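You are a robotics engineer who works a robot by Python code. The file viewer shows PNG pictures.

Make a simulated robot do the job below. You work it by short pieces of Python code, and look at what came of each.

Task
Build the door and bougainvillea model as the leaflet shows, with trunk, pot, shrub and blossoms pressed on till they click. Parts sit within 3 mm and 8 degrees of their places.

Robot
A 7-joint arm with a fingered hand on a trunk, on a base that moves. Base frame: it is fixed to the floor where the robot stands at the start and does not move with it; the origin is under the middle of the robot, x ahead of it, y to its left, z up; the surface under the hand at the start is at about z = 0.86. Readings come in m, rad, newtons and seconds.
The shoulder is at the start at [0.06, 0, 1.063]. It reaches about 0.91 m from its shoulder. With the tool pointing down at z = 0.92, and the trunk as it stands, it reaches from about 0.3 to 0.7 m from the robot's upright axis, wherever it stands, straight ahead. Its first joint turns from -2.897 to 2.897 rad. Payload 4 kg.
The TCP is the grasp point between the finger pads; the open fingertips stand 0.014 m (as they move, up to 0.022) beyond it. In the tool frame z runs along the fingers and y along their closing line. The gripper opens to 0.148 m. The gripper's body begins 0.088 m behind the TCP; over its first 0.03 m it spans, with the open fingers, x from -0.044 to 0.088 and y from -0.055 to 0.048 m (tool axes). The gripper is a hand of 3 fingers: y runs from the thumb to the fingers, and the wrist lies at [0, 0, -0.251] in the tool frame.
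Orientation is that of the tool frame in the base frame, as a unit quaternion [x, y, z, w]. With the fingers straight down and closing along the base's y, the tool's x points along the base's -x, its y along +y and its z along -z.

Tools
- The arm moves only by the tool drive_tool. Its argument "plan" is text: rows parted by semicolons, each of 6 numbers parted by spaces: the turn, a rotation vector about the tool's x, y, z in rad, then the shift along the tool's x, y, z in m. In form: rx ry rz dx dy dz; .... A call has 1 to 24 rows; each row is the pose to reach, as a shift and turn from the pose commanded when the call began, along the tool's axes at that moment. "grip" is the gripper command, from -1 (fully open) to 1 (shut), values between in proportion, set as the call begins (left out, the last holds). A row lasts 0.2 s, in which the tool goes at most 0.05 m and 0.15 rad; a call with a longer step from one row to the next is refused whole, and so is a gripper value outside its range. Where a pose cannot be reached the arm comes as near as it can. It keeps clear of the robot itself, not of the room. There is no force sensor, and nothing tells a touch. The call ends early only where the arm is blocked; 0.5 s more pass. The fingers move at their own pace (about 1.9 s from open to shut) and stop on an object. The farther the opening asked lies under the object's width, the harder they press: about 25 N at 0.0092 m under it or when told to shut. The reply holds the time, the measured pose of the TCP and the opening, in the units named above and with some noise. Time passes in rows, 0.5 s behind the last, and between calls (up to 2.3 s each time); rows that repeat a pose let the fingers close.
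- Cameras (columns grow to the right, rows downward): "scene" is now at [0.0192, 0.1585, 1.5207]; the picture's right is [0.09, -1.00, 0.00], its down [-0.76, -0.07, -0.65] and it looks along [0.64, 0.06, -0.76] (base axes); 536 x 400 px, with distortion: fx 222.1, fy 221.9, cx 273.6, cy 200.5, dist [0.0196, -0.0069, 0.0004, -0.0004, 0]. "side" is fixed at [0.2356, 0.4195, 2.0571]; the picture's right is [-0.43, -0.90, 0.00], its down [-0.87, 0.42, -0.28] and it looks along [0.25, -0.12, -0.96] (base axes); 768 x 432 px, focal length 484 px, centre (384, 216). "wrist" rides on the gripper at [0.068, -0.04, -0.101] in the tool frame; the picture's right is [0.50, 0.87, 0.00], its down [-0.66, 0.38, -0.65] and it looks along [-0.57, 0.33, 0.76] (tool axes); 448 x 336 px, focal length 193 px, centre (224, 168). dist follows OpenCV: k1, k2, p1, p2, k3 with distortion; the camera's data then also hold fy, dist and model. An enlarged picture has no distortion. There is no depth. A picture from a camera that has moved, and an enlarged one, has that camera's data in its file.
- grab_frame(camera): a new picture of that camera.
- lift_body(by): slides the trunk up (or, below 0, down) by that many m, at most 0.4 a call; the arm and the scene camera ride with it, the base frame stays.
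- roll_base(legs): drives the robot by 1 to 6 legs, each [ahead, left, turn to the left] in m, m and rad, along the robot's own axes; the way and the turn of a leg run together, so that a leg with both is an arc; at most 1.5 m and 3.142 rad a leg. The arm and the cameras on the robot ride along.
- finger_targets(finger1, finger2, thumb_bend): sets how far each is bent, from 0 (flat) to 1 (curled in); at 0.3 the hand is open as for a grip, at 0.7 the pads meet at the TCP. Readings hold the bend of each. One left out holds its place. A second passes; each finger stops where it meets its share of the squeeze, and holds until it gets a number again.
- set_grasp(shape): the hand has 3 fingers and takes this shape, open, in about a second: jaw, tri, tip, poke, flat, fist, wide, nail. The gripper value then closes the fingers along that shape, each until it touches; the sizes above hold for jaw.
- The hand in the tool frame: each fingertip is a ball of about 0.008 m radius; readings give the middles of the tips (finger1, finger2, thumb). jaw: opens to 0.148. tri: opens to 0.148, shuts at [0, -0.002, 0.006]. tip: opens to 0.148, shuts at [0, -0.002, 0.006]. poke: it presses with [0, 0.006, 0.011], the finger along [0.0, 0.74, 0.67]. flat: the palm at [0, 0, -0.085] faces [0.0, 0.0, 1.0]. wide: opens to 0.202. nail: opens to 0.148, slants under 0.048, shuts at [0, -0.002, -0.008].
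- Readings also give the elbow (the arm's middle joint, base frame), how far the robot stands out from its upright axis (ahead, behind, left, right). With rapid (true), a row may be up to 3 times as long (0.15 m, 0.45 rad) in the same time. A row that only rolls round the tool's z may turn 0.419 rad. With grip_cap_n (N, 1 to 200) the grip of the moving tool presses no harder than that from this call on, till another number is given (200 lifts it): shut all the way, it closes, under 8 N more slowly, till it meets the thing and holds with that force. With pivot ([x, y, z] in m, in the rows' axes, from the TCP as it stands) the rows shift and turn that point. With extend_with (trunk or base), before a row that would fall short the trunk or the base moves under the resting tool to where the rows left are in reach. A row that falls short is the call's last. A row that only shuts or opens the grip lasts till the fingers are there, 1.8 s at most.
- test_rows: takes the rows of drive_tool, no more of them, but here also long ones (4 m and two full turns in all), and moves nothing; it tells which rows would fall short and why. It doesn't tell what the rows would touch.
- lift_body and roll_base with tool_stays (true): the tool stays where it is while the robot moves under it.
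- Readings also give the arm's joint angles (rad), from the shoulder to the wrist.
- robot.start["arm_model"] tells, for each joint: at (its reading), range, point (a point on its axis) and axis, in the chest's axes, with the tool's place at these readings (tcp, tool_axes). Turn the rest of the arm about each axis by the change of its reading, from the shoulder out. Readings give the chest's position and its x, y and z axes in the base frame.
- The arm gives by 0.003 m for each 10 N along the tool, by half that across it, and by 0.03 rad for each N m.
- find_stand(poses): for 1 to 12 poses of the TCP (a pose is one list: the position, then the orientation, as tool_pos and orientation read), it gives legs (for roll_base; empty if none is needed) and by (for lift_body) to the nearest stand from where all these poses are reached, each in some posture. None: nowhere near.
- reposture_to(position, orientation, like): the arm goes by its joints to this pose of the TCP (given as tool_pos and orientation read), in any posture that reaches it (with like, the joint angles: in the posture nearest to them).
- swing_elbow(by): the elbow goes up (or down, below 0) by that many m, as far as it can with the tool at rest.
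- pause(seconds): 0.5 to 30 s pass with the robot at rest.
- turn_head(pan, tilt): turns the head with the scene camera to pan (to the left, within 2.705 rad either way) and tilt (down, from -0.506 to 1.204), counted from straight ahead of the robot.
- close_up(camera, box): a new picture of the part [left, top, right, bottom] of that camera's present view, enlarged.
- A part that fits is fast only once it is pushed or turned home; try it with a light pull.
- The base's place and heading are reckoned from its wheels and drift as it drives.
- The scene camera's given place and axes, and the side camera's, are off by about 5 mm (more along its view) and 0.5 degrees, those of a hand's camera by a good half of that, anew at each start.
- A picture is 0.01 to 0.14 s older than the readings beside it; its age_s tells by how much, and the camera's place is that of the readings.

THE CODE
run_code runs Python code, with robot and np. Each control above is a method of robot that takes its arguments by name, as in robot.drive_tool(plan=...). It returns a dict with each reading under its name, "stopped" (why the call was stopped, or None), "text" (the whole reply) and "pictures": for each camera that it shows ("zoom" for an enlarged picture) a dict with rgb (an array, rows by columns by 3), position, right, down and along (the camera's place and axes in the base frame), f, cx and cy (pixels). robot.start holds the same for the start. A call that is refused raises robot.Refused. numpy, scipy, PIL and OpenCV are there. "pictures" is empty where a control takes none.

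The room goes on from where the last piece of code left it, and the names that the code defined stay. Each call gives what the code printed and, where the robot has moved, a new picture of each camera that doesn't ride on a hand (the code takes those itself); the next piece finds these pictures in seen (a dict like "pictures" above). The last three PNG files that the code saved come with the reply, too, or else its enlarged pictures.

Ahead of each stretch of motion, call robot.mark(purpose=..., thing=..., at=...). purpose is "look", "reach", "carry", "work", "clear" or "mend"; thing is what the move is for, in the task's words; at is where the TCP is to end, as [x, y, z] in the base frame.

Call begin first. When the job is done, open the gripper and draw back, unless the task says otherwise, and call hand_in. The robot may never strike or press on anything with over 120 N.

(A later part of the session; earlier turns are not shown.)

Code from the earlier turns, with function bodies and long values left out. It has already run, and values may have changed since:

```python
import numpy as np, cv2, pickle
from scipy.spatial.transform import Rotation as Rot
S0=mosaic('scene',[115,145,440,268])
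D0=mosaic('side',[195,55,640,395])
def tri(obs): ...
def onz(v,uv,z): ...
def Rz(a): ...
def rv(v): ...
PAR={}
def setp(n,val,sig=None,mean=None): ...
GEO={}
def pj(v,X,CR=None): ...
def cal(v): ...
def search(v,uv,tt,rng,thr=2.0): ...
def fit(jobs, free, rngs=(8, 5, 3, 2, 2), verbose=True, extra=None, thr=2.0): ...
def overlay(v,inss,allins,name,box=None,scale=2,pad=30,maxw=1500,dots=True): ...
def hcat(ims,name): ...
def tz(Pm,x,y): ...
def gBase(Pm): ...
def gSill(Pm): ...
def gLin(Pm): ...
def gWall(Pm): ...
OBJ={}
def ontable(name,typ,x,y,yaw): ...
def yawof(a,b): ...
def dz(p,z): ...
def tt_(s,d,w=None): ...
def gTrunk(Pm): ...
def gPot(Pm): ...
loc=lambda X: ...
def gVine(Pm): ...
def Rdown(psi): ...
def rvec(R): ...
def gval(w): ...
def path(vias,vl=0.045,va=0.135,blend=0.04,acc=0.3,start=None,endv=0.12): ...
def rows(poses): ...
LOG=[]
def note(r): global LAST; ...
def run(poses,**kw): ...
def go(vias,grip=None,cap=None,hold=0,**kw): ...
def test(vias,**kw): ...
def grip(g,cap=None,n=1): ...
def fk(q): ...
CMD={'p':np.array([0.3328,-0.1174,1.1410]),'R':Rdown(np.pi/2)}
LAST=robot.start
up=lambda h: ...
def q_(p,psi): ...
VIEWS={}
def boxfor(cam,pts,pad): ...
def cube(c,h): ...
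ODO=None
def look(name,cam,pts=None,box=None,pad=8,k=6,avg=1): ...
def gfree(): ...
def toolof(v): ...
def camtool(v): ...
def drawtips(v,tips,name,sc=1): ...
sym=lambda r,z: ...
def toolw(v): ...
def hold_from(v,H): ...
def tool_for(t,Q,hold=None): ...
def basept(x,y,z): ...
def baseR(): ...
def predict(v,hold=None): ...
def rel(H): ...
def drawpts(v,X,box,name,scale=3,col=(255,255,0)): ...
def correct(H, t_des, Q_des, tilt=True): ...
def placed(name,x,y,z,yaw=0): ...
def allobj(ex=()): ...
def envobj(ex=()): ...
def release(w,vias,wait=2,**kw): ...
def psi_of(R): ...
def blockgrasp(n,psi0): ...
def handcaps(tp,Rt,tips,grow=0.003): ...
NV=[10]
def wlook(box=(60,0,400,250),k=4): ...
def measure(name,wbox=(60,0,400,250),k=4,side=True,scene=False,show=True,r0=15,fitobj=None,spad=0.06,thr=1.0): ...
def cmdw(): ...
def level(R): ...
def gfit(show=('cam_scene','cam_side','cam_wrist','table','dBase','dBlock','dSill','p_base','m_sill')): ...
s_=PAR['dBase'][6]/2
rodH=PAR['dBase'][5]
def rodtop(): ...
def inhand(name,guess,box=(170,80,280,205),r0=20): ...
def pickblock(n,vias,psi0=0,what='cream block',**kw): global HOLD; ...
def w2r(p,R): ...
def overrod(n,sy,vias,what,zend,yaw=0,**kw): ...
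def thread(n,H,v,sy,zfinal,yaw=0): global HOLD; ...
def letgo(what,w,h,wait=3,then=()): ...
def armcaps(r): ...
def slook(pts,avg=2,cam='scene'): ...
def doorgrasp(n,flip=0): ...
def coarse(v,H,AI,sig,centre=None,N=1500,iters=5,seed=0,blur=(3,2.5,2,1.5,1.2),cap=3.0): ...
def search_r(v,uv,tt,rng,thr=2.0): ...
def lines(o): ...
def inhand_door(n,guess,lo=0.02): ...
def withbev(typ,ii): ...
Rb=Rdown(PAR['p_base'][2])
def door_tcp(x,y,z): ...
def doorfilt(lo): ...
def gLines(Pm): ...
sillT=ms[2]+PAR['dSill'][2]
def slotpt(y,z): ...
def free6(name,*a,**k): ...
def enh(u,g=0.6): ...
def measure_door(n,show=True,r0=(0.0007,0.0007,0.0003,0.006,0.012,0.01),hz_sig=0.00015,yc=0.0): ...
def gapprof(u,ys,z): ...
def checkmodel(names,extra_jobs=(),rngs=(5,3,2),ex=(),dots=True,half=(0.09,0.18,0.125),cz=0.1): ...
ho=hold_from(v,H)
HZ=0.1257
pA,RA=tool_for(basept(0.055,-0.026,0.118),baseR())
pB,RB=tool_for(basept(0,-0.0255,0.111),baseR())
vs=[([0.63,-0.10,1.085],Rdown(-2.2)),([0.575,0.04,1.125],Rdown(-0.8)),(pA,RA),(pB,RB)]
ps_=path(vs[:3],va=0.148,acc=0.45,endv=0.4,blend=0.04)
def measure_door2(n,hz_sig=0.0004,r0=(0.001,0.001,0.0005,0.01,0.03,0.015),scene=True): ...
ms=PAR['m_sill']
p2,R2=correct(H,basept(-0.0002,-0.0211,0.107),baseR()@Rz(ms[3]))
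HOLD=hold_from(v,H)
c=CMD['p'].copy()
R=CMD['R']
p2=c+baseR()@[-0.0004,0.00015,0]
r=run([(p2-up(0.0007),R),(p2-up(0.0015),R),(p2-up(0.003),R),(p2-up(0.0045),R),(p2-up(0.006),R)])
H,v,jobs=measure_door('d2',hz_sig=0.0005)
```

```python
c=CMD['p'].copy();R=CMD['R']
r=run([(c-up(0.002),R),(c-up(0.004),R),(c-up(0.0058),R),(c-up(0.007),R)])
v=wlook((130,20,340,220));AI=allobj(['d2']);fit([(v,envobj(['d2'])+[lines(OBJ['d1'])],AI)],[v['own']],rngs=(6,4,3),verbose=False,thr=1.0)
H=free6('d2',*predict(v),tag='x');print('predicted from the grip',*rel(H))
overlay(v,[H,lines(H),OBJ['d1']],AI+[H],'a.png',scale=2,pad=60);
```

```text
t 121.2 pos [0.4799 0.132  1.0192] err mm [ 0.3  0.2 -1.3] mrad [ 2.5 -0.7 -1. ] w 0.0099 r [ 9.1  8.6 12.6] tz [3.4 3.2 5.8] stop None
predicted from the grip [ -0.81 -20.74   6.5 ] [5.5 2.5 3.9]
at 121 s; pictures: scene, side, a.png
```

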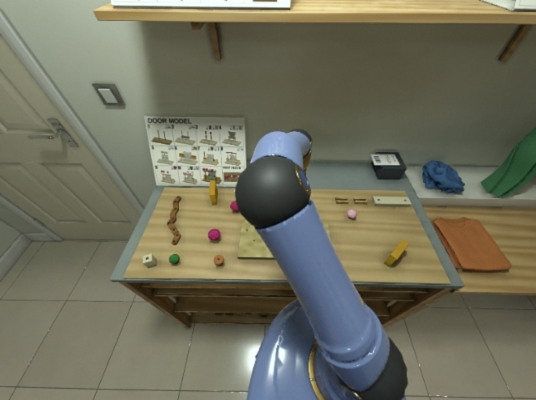

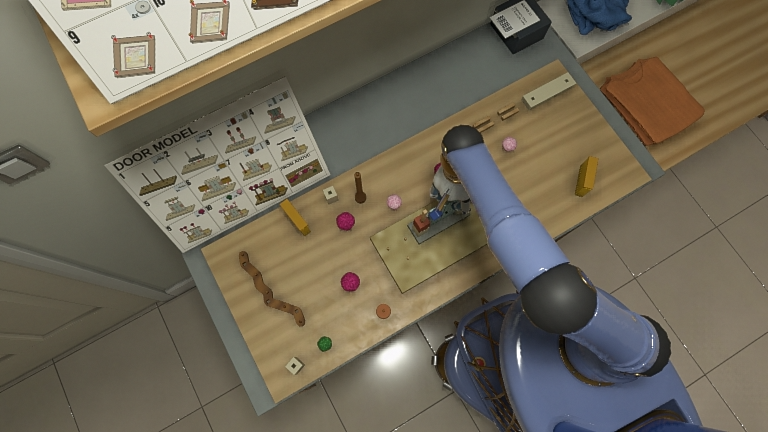

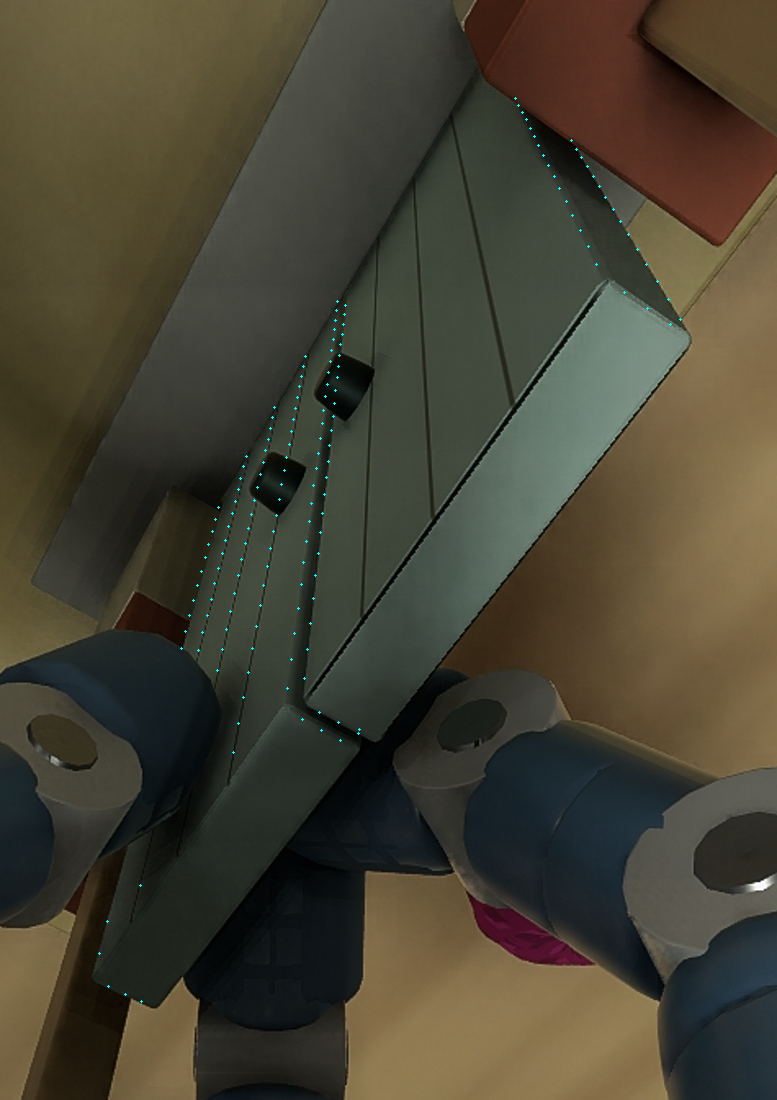

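```python
placed('d2',-0.0002,-0.0205,0.0072);OBJ['d2']['filt']=doorfilt(0.012)
PV=np.array([0.48,0.15,0]);NODO=[0]
def odo_apply(p,R):
    if not ODO: return p,R
    o=PAR[ODO];Q=Rz(o[2]);return PV+Q@(p-PV)+[o[0],o[1],0],Q@R
def odo_inv(p,R):
    if not ODO: return p,R
    o=PAR[ODO];Q=Rz(o[2]);return PV+Q.T@(p-PV-[o[0],o[1],0]),Q.T@R
def note(r):
    global LAST
    LAST=r;p,R=odo_apply(np.array(r['tool_pos']),Rot.from_quat(r['orientation']).as_matrix())
    LOG.append(dict(cmdp=CMD['p'].copy(),cmdR=CMD['R'].copy(),r={k:v for k,v in r.items() if k!='pictures'}))
    tips=np.array(r['fingertips'])
    print('t',r['t'],'pos',p,'err mm',np.round((p-CMD['p'])*1e3,1),'mrad',np.round(rvec(R@CMD['R'].T)*1e3,1),'w',r['width'],'r',np.round(np.hypot(tips[:,0],tips[:,1])*1e3,1),'tz',np.round(tips[:,2]*1e3,1),'stop',r['stopped'])
    return r
def chest(r): return np.array(r['chest position']),np.arctan2(r['chest axes'][0][1],r['chest axes'][0][0])
def roll(leg):
    global ODO,LAST
    c0,a0=chest(LAST);p,R=odo_inv(CMD['p'],CMD['R'])
    r=robot.roll_base(legs=[leg]);print(r['text']);c1,a1=chest(r);Q=Rz(a1-a0)
    p=c1+Q@(p-c0);p[2]=CMD['p'][2];R=Q@R;LAST=r
    NODO[0]+=1;k='odo%d'%NODO[0];setp(k,PAR[ODO] if ODO else np.zeros(3),[0.02,0.02,0.03]);ODO=k
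    return p,R
def relocate(p,R,box=(60,130,480,290),wbox=(60,0,400,250),rngs=(14,10,6,4,3,2)):
    AI=allobj();env=envobj()
    NV[0]+=1;u=look('SC%d'%NV[0],'scene',box=list(box));u['own']='own_'+u['name'];u['pivot']=u['C'];setp(u['own'],np.zeros(6),[0.0005]*3+[0.001]*3)
    fit([(u,env,AI)],[ODO],rngs=rngs,verbose=False)
    w=wlook(wbox)
    SD=fit([(u,env,AI),(w,env,AI)],[ODO,u['own'],w['own']],rngs=(6,4,3,2),thr=1.0)
    print(ODO,PAR[ODO]*1e3,SD[ODO]*1e3,PAR[u['own']]*1e3,PAR[w['own']]*1e3)
    CMD['p'],CMD['R']=odo_apply(p,R);print('tool-cmd',(toolw(w)[0]-CMD['p'])*1e3,rvec(toolw(w)[1]@CMD['R'].T)*1e3);note(LAST)
    overlay(u,env,AI,'a.png',maxw=1900);return u,w
c=CMD['p'].copy();R=CMD['R']
robot.mark(purpose='clear',thing='second door leaf',at=[float(x) for x in c+up(0.1)])
grip(gval(0.036))
go([(c+up(0.065),R),(c+up(0.105),Rb)],vl=0.03,endv=0.4,blend=0.015)
g,Rg=blockgrasp('B3',0)
robot.mark(purpose='reach',thing='cream block',at=[float(x) for x in g])
pr_,Rr_=roll([-0.01,0.165,0.0])
u,w=relocate(pr_,Rr_)
```

```text
t 122.1 pos [0.4801 0.1321 1.0187] err mm [ 0.5  0.3 -1.8] mrad [ 2.5 -0.7 -1. ] w 0.0376 r [27.2 25.7 26.5] tz [5.7 6.1 5.1] stop None
t 123.8 pos [0.4791 0.1321 1.1254] err mm [-0.5  0.3 -0.1] mrad [-1.4 -1.5  0.6] w 0.0373 r [27.2 25.7 26.5] tz [5.7 6.1 5.1] stop None
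t: 126.0
tool_pos: [0.4713, 0.296, 1.1255]
orientation: [0.68, 0.733, -0.001, 0.0]
width: 0.0373
shape: jaw
bend: [0.6, 0.6, 0.6]
fingertips: [[0.0237, 0.0134, 0.0057], [-0.0223, 0.0127, 0.0061], [-0.0003, -0.0265, 0.0051]]
joint angles: [-1.143, 0.483, -1.124, 1.686, 0.454, 1.264, -0.154]
elbow: [0.151, 0.3078, 1.4425]
trunk travel left (down, up): [-0.586, 0.004]
robot x, y, heading: [-0.011, 0.1604, -0.002]
stands out: [0.529, 0.296, 0.335, 0.282]
chest position: [-0.0093, 0.1641, 1.1505]
chest axes: [[1.0, -0.0015, -0.0001], [0.0015, 1.0, 0.0], [0.0001, 0.0, 1.0]]
head pan, tilt: [0.094, 0.866]
SC48/base 59/77 med0.49; SC48/lintel 154/159 med0.11; SC48/B4 104/108 med0.15; SC48/w1 160/179 med0.33; SC48/w2 188/201 med0.27; SC48/pot 62/79 med0.24; SC48/vine 265/270 med0.23; W49/base 180/247 med0.24; W49/sill 76/78 med0.29; W49/lintel 92/93 med0.06; W49/R1 53/54 med0.32; W49/B2 61/70 med0.40; W49/R2 27/34 med0.38; W49/B3 92/92 med0.28; W49/d1 11/11 med0.12; W49/d2 23/27 med0.25; W49/w1 115/128 med0.19; W49/trunk 53/67 med0.13
odo1 [-0.8734  1.5322  1.6316] [0.4818 0.5198 0.792 ] [ 0.0282  0.1538  0.2613 -0.0526  0.1657 -0.0123] [ 0.6225 -0.0891  0.5738 -2.2093  0.4631  0.6762]
tool-cmd [ 0.0706  0.3401 -0.8835] [-4.0149 -0.5835  1.3013]
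t 126.0 pos [0.4702 0.2975 1.1255] err mm [ 0.8  1.  -0. ] mrad [-1.5  1.4  2.1] w 0.0373 r [27.2 25.7 26.5] tz [5.7 6.1 5.1] stop None
at 126 s; pictures: scene, side, a.png
```

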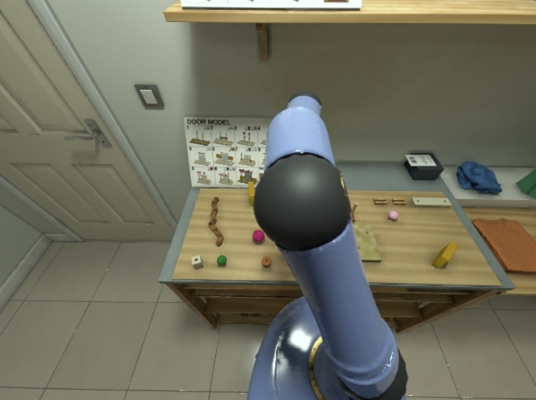

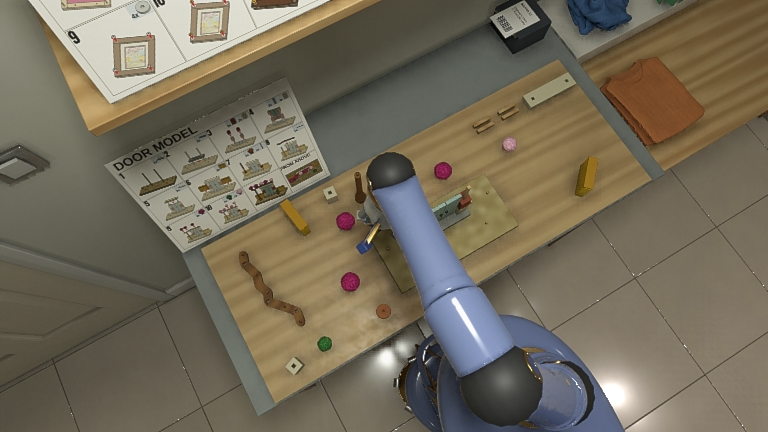

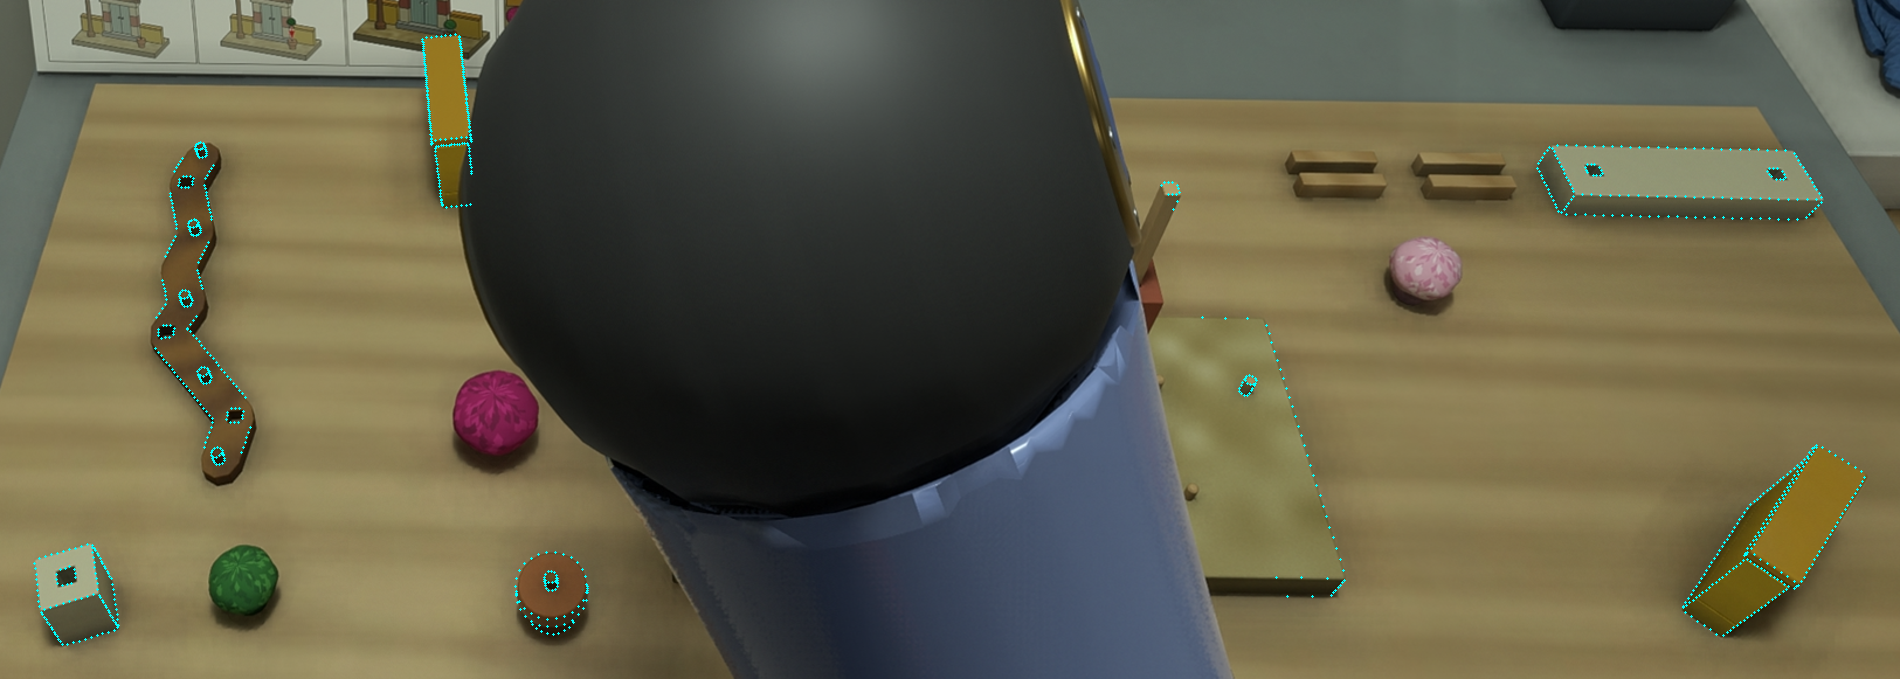

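```python
Sc,Dc=cal(S0),cal(D0)
print('leaflet bottom right',tri([(Sc,(764,163)),(Dc,(np.array((487,433))+.5)/.6-.5)]),'bottom left',onz(Sc,(198,157),0.866))
Sx=cal(dict(S0));d_=Sc['R']@np.array([(495-633.8)/979.3,(37.5-494.4)/979.3,1])
uvS=pj(S0,Sc['C']+d_);print('top right',tri([(Sc,uvS),(Dc,(np.array((327,77))+.5)/.6-.5)]))
def sdist(prims,X):
    d=np.full(len(X),1.0)
    for p in prims:
        if p[0]=='box':
            q=np.abs(X-p[1])-p[2];d=np.minimum(d,np.linalg.norm(np.maximum(q,0),axis=1)+np.minimum(q.max(1),0))
        elif p[0]=='cyl':
            x,y,z0,z1,r0,r1=p[1];q=np.c_[np.hypot(X[:,0]-x,X[:,1]-y)-max(r0,r1),np.abs(X[:,2]-(z0+z1)/2)-(z1-z0)/2];d=np.minimum(d,np.linalg.norm(np.maximum(q,0),axis=1)+np.minimum(q.max(1),0))
        elif p[0]=='sph': d=np.minimum(d,(np.linalg.norm((X-p[1])/p[2],axis=1)-1)*p[2].min())
        elif p[0]=='seg':
            a,b=p[1],p[2];t=np.clip((X-a)@(b-a)/((b-a)@(b-a)),0,1);d=np.minimum(d,np.linalg.norm(X-a-t[:,None]*(b-a),axis=1))
    return d
def handballs(r):
    rs=np.ones(3)*r;tips=[(q*np.cos(a),q*np.sin(a),0.006) for q,a in zip(rs,np.radians([30,150,-90]))]
    c1,_=handcaps(np.zeros(3),np.eye(3),tips,0.0007);Bs=[]
    for a,b,rr in c1: Bs+=[np.r_[x,rr] for x in np.linspace(a,b,9)]
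    for a in np.radians(np.arange(0,360,30)):
        rr=0.042 if round(np.degrees(a))%120==30 else 0.033
        for z in(-0.098,-0.112,-0.125): Bs.append(np.r_[rr*np.cos(a),rr*np.sin(a),z,0.013])
    Bs+=[np.r_[0,0,-0.1,0.015]]+[np.r_[0,0,z,0.04] for z in(-0.14,-0.17,-0.2,-0.25)]
    Bs+=[np.r_[x,0.006] for x in np.linspace([0.04,-0.023,-0.125],[0.07,-0.04,-0.112],6)]+[np.r_[0.074,-0.043,-0.108,0.017]]
    return np.array(Bs)
def clearance(poses,r,ex=(),extra=None,top=4):
    Bs=handballs(r)
    if extra is not None: Bs=np.r_[Bs,extra]
    X=np.concatenate([p+Bs[:,:3]@R.T for p,R in poses]);rr=np.tile(Bs[:,3],len(poses));out=[]
    for n,o in OBJ.items():
        if n in ex: continue
        t,Q=o['pose'](PAR);d=sdist(GEO[o['type']][0](PAR),(X-t)@Q)-rr;i=d.argmin();out.append((round(d[i]*1e3,1),n,int(i//len(Bs))))
    out.sort();print('clearance mm:',[(float(a),b,c) for a,b,c in out[:top]]);return out
def dense(vias,**kw): return path(vias,vl=0.008,va=0.05,acc=1,endv=1,**kw)
g,Rg=blockgrasp('B3',0)
vs=[([0.60,0.37,1.10],Rg),(g+up(0.15),Rg),(g+up(0.06),Rg),(g,Rg)]
clearance(dense(vs,blend=0.045),0.039,ex=['B3']);test(vs);
```

```text
leaflet bottom right [0.7125 0.346  0.8642] bottom left [0.6784 0.7606 0.866 ]
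top right [0.8624 0.3566 1.1238]
clearance mm: [(6.4, 'M1', 45), (22.8, 'trunk', 42), (40.2, 'w1', 45), (71.8, 'base', 0)]
every row is in reach
fingertips at the last pose, as now bent (base frame): [[0.669, 0.391, 0.9], [0.668, 0.345, 0.9], [0.629, 0.369, 0.9]]
at 126 s; pictures: scene, side
```

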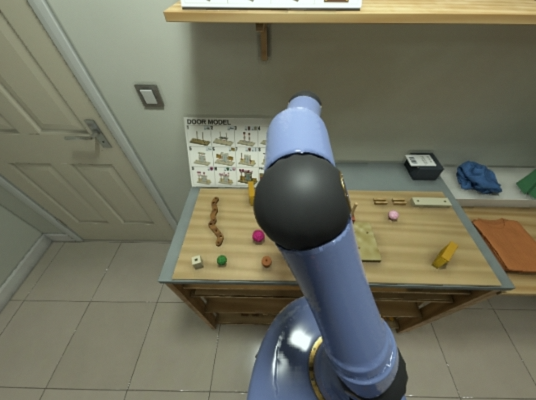

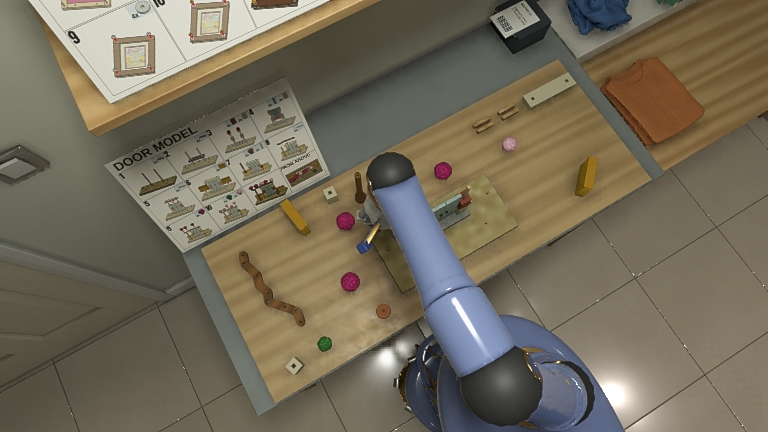

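```python
def pickblock(n,vias,psi0=0,what='cream block',w=0.056,**kw):
    global HOLD
    g,Rg=blockgrasp(n,psi0)
    robot.mark(purpose='reach',thing=what,at=[float(x) for x in g])
    vs=[(p,Rg if R is None else R) for p,R in vias]+[(g+up(0.06),Rg),(g,Rg)]
    rr=robot.test_rows(plan=rows(vs));assert 'every row' in rr['text'],rr['text']
    assert clearance(dense(vs,blend=0.045),w/2+0.008,ex=[n])[0][0]>4
    go(vs,grip=gval(w),blend=0.045,vl=0.042,**kw)
    r=grip(1,cap=10);print(r['fingertips'])
    t,Q=OBJ[n]['pose'](PAR);k=np.round((psi_of(Rg)-PAR['p_'+n][2])/(np.pi/2));Q=Q@Rz(k*np.pi/2)
    HOLD,v,H=inhand(n,(t,Q));overlay(v,[H],allobj([n])+[H],'c.png',scale=1.5,pad=100)
BLK=np.array([[0,0,0.005,0.02],[0,0,0.027,0.02]])
def overrod(n,sy,vias,what,zend,yaw=0,**kw):
    p1,R1=tool_for(basept(0,sy*s_,rodH+0.007),baseR()@Rz(yaw));R1=level(R1)
    ht,hR=HOLD;p1=basept(0,sy*s_,rodH+0.007)-R1@(ht+[0,0.0007,0])+[0,0,0.001]
    robot.mark(purpose='carry',thing=what,at=[float(x) for x in p1-up(rodH+0.007-zend)])
    vs=[(p,R1 if R is None else R) for p,R in vias]+[(p1+up(0.018),R1),(p1,R1)]
    rr=robot.test_rows(plan=rows(vs));assert 'every row' in rr['text'],rr['text']
    assert clearance(dense(vs,blend=0.05)[:-3],0.022,ex=[n],extra=BLK)[0][0]>3
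    r=go(vs,blend=0.05,acc=0.25,va=0.145);print(r['fingertips'])
    return measure(n,side=False,**kw)
s_=PAR['dBase'][6]/2;rodH=PAR['dBase'][5]
pickblock('B3',[([0.60,0.37,1.10],None),(g+up(0.15),None)])
c=CMD['p'].copy()
H,v,jobs=overrod('B3',1,[(c+up(0.16),CMD['R']),([0.56,0.35,1.125],Rdown(-0.6))],'cream block onto the left rod',0.1022,yaw=-np.pi/2)
```

```text
clearance mm: [(8.5, 'M1', 45), (22.8, 'trunk', 42), (41.2, 'w1', 45), (73.0, 'base', 0)]
t 128.7 pos [0.6546 0.369  0.9049] err mm [ 1.1 -0.7 -1.8] mrad [-2.8  0.   1.6] w 0.0562 r [35.7 36.5 35.7] tz [5.9 6.1 6.4] stop None
t 130.4 pos [0.6547 0.3688 0.9052] err mm [ 1.2 -0.9 -1.5] mrad [-2.8  0.   1.6] w 0.0291 r [20.1 23.8 20.1] tz [6.1 4.6 5.4] stop None
[[0.018, 0.009, 0.0061], [-0.021, 0.0113, 0.0046], [0.0, -0.0201, 0.0054]]
W50/B3 71/73 med0.13
hold [-1.1  -0.77 38.29] tilt [-36.9 -12.9  -8.3]
clearance mm: [(15.6, 'base', 52), (21.9, 'M1', 0), (22.8, 'trunk', 0), (49.8, 'w1', 0)]
t 134.4 pos [0.4706 0.2101 1.1076] err mm [-0.4  0.6 -0.8] mrad [-3.9 -2.2 -1.2] w 0.0295 r [20.  23.8 19.2] tz [5.  4.6 4.4] stop None
[[0.0178, 0.0092, 0.005], [-0.021, 0.0113, 0.0046], [0.0001, -0.0192, 0.0044]]
W51/base 189/218 med0.44; W51/sill 127/134 med0.22; W51/B1 53/54 med0.46; W51/R1 53/60 med0.40; W51/B2 72/78 med0.38; W51/R2 90/99 med0.45; W51/d1 41/46 med0.55; W51/d2 28/42 med0.94; W51/w2 36/43 med0.32; W51/pot 63/84 med0.58; W51/B3 69/73 med0.17
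own [-0.14 -0.19  0.09 -1.28  0.45  0.32] sd [0.1  0.07 0.1 ] | rel [ -0.05  55.91 181.61] [    6.9     8.3 -1557.5] sd [0.15 0.13 0.26 4.04 2.71 3.39]
hold [-0.92 -0.52 37.91] tool-cmd [-0.23 -0.39 -0.83]
at 134 s; pictures: scene, side, c.png, a.png
```

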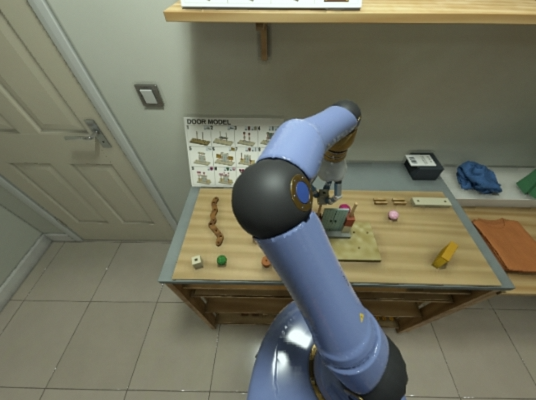

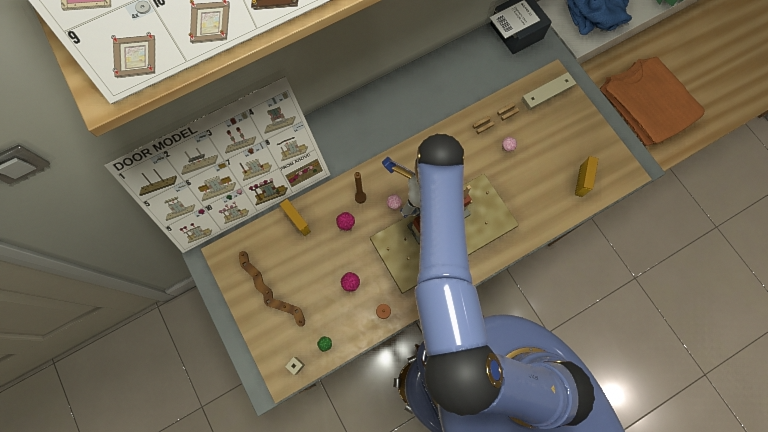

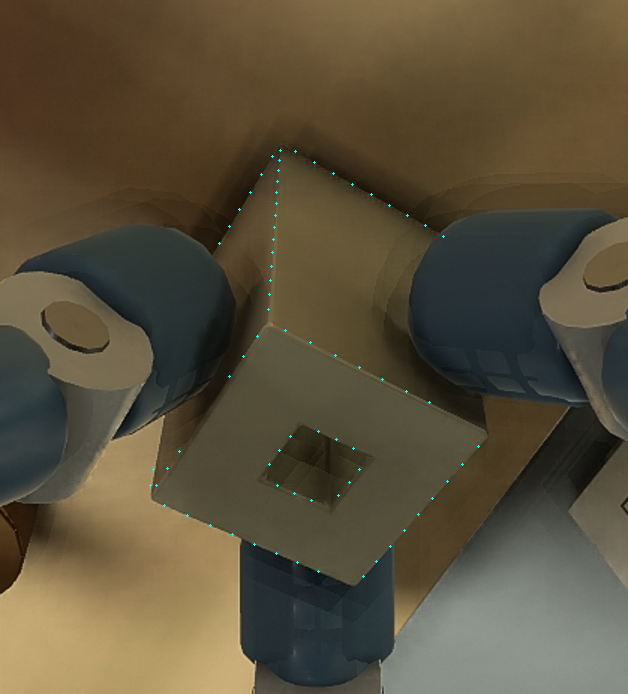

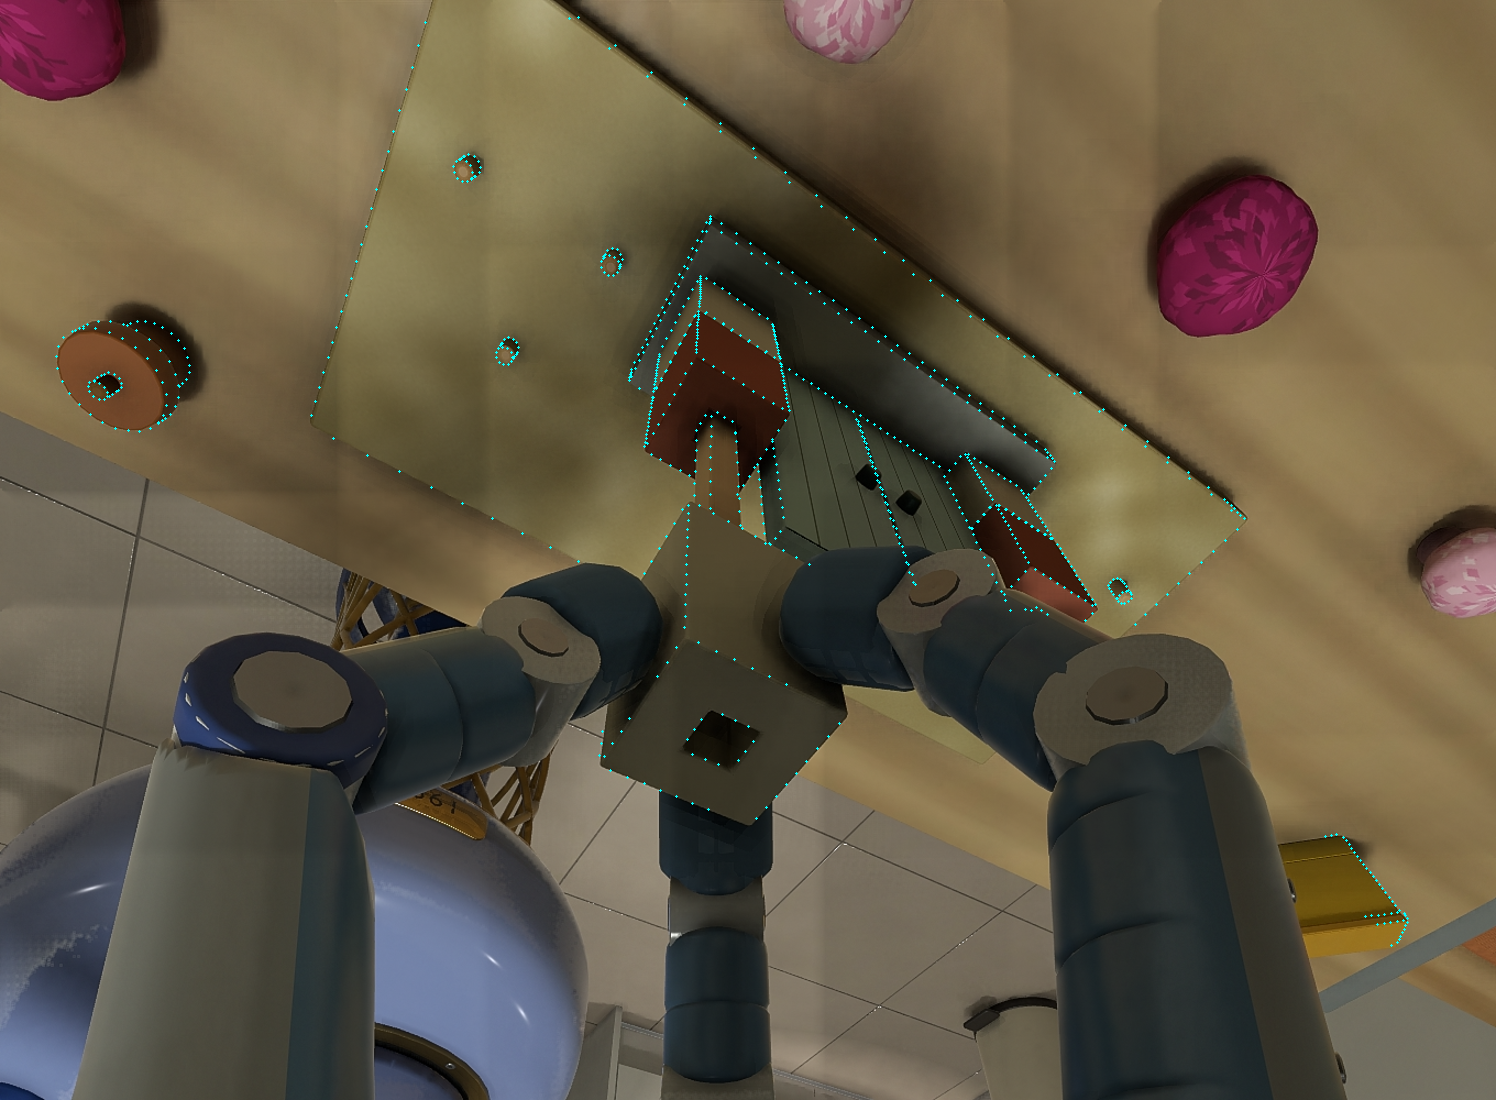

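```python
thread('B3',H,v,1,0.1022,yaw=-np.pi/2)
letgo('cream block',0.056,0.07)
g,Rg=blockgrasp('B4',0)
pickblock('B4',[([0.40,0.42,1.09],Rdown(-0.5)),(g+[0.01,-0.02,0.12],None)])
us=checkmodel(['sill','B1','B2','R1','R2','d1','d2','B3'],ex=['B4'])
```

```text
t 135.7 pos [0.4717 0.2098 1.0943] err mm [ 0.8 -0.3 -0.5] mrad [-2.3 -0.9  4.1] w 0.0296 r [20.  23.8 19.2] tz [5.  4.6 4.4] stop None
W52/base 163/198 med0.45; W52/sill 128/134 med0.21; W52/B1 53/54 med0.41; W52/R1 51/53 med0.41; W52/B2 70/78 med0.45; W52/R2 91/99 med0.32; W52/d1 34/37 med0.51; W52/d2 18/36 med1.14; W52/B3 63/71 med0.18
own [-1.17  0.13  0.09 -1.89  1.14 -0.71] sd [0.11 0.1  0.14] | rel [  0.38  56.26 167.89] [   -5.4    -1.9 -1562.9] sd [0.16 0.14 0.27 4.32 2.77 2.91]
hold [-0.8  -0.59 37.71] tool-cmd [ 0.18 -0.26 -1.19]
t 137.2 pos [0.4717 0.2101 1.0281] err mm [ 0.8  0.  -1.5] mrad [-2.3 -0.9  4.1] w 0.0296 r [19.5 23.8 19.2] tz [5.  4.6 4.4] stop None
[[0.0178, 0.008, 0.005], [-0.021, 0.0113, 0.0046], [0.0001, -0.0192, 0.0044]] gap left 0.0004999999999999033
t 140.0 pos [0.4711 0.21   1.1005] err mm [ 0.2 -0.1  0.9] mrad [-4.1 -7.   4.1] w 0.0558 r [35.8 35.5 35.8] tz [5.8 6.  5.5] stop None
clearance mm: [(29.4, 'base', 2), (29.5, 'G', 67), (51.2, 'B3', 3), (52.1, 'vine', 67)]
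t 144.7 pos [0.3096 0.6105 0.9048] err mm [-0.3 -1.6 -1.9] mrad [-4.4  0.5  1.1] w 0.0558 r [35.8 35.5 35.8] tz [5.8 6.  5.5] stop None
t 146.8 pos [0.3095 0.6106 0.905 ] err mm [-0.4 -1.5 -1.7] mrad [-3.9 -2.3  2.7] w 0.0272 r [21.6 22.4 17.1] tz [5.1 4.9 5. ] stop None
[[0.0189, 0.0104, 0.0051], [-0.0201, 0.0098, 0.0049], [0.0006, -0.0171, 0.005]]
W53/B4 70/74 med0.14
hold [ 0.09  1.6  36.36] tilt [410.9  -0.9  -3.8]
m_sill [-0.2 -0.3  0.6  2.6 -1.  -3.6] sd [0.1 0.1 0.3 1.4 3.6 5.5]
m_B1 [  0.2 -56.1  16.6  -3.6   6.8   7.6] sd [0.2 0.2 0.4 6.6 5.6 4.1]
m_B2 [ 0.1 56.1 16.2 -3.7 -0.1 10.2] sd [0.2 0.1 0.4 5.9 3.7 4. ]
m_R1 [  0.5 -56.1  59.5 -10.   -2.4  -4.9] sd [0.1 0.2 0.3 5.  5.5 3.6]
m_R2 [ 0.4 56.3 59.6  8.6 -1.4 -9.1] sd [0.2 0.1 0.4 7.  3.5 3.9]
m_d1 [-0.3 20.2  7.1 14.9  0.7  1.2] sd [0.3 0.3 0.7 4.6 2.6 2.9]
m_d2 [ -0.3 -21.1   7.3   6.1   0.1   0.3] sd [0.2 0.3 0.6 3.5 2.7 2.7]
m_B3 [ -0.2  56.3 102.2   2.5   6.5   0.6] sd [0.1 0.1 0.3 5.7 3.5 3.3]
base moved [ 0.05 -0.02 -0.14] own [ 0.19 -0.04 -0.28 -0.1  -0.05  0.38]
at 147 s; pictures: scene, side, c.png, a.png, b.png
```

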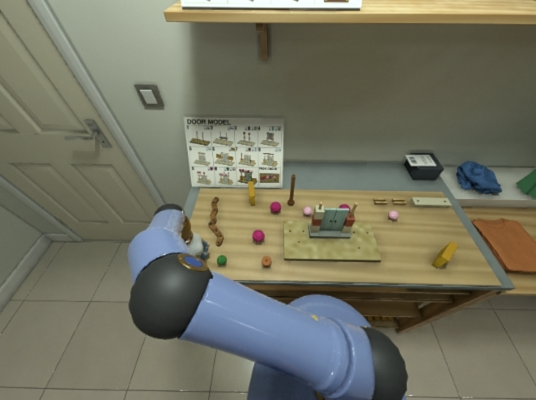

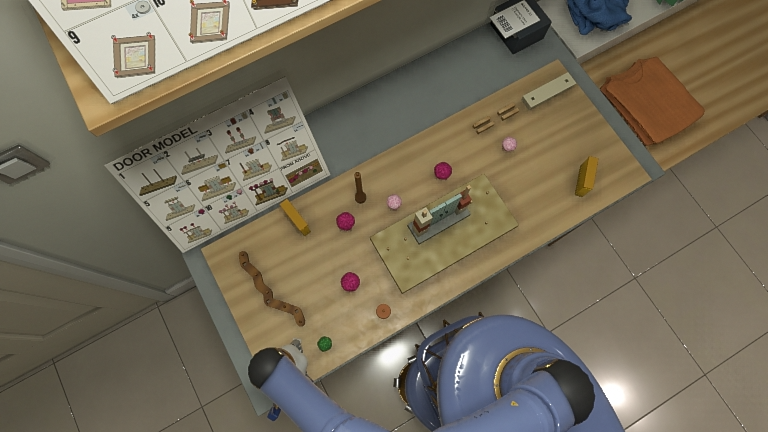

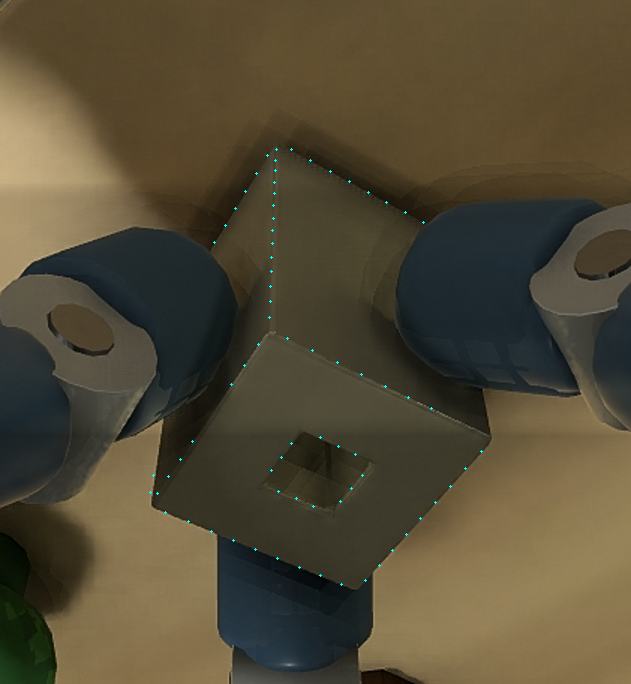

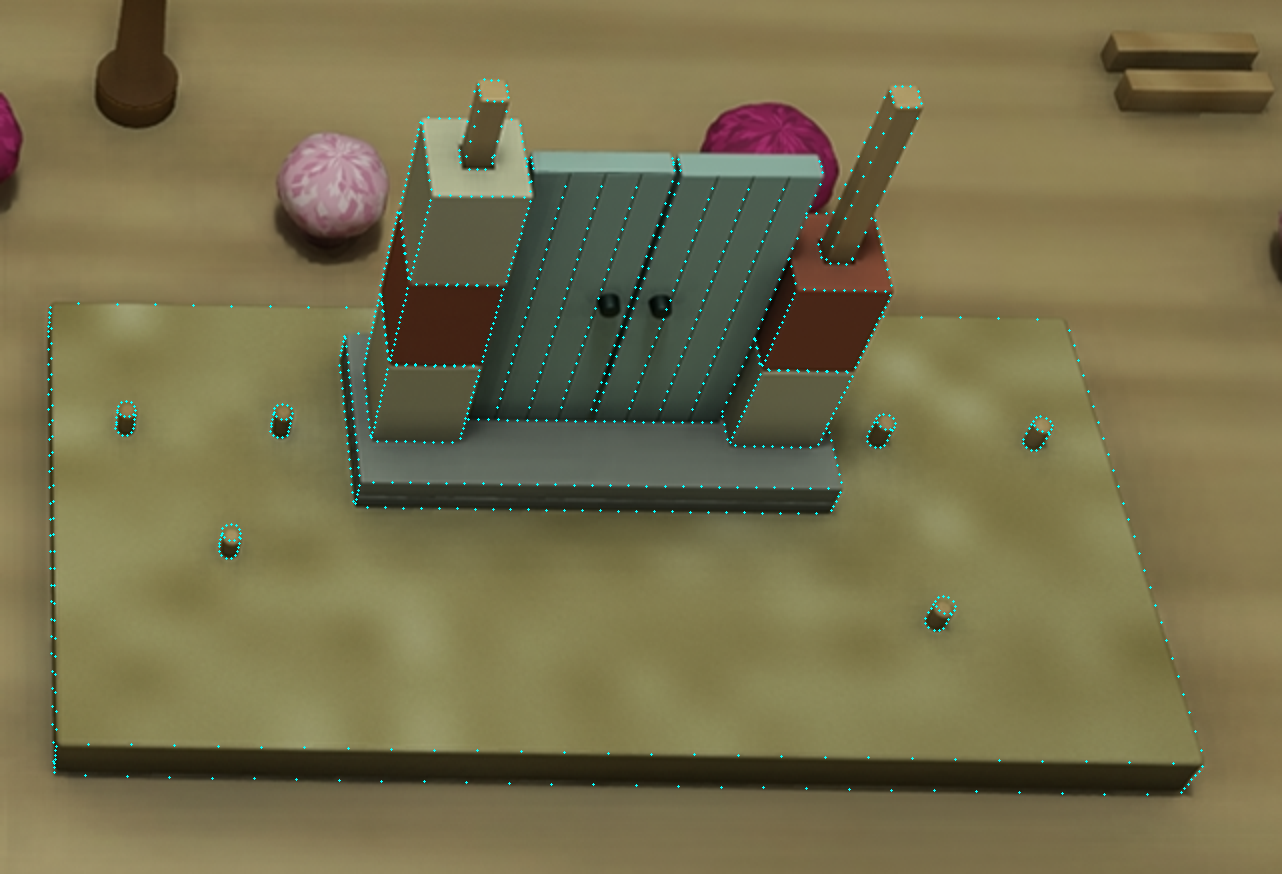

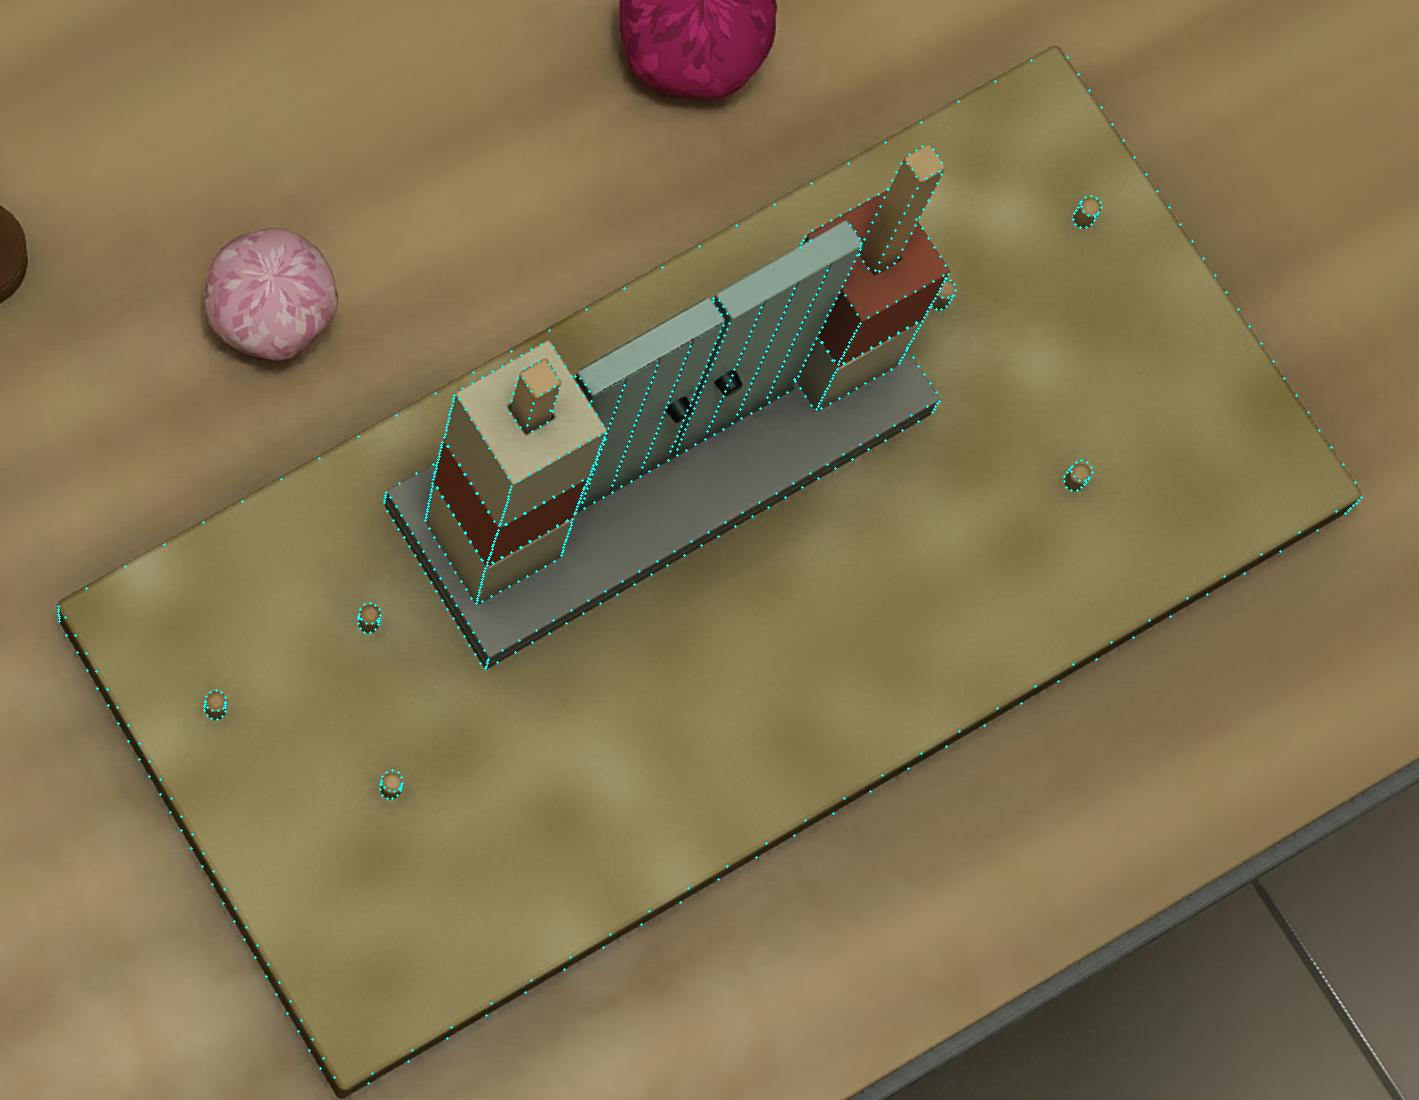

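```python
c=CMD['p'].copy()
H,v,jobs=overrod('B4',-1,[(c+up(0.08),CMD['R']),([0.39,0.36,1.12],Rdown(0.9)),([0.45,0.16,1.135],Rdown(1.5))],'cream block onto the right rod',0.1022,yaw=np.pi/2)
```

```text
clearance mm: [(15.4, 'base', 79), (37.0, 'G', 0), (46.6, 'd2', 79), (54.4, 'B3', 64)]
t 151.1 pos [0.4797 0.0954 1.1054] err mm [ 1.1 -0.1 -1. ] mrad [ 0.   0.  -1.5] w 0.0272 r [22.2 22.7 16.2] tz [5.5 4.9 4. ] stop None
[[0.0191, 0.0113, 0.0055], [-0.0191, 0.0123, 0.0049], [0.0, -0.0162, 0.004]]
W56/base 173/201 med0.38; W56/sill 128/133 med0.14; W56/B1 71/78 med0.46; W56/R1 92/98 med0.29; W56/B2 51/53 med0.30; W56/R2 50/53 med0.14; W56/B3 23/26 med0.45; W56/d1 14/42 med1.41; W56/d2 24/44 med0.66; W56/w1 29/29 med0.13; W56/trunk 113/126 med0.17; W56/pot 9/9 med0.11; W56/vine 98/98 med0.11; W56/B4 73/77 med0.19
own [ 0.04 -0.02  0.17 -1.3  -1.03  0.91] sd [0.07 0.05 0.11] | rel [  0.27 -55.49 181.62] [ -21.4   19.9 1587.9] sd [0.14 0.12 0.23 3.45 2.38 2.4 ]
hold [ 0.14  2.27 36.08] tool-cmd [ 0.2   0.65 -0.71]
at 151 s; pictures: scene, side, a.png
```

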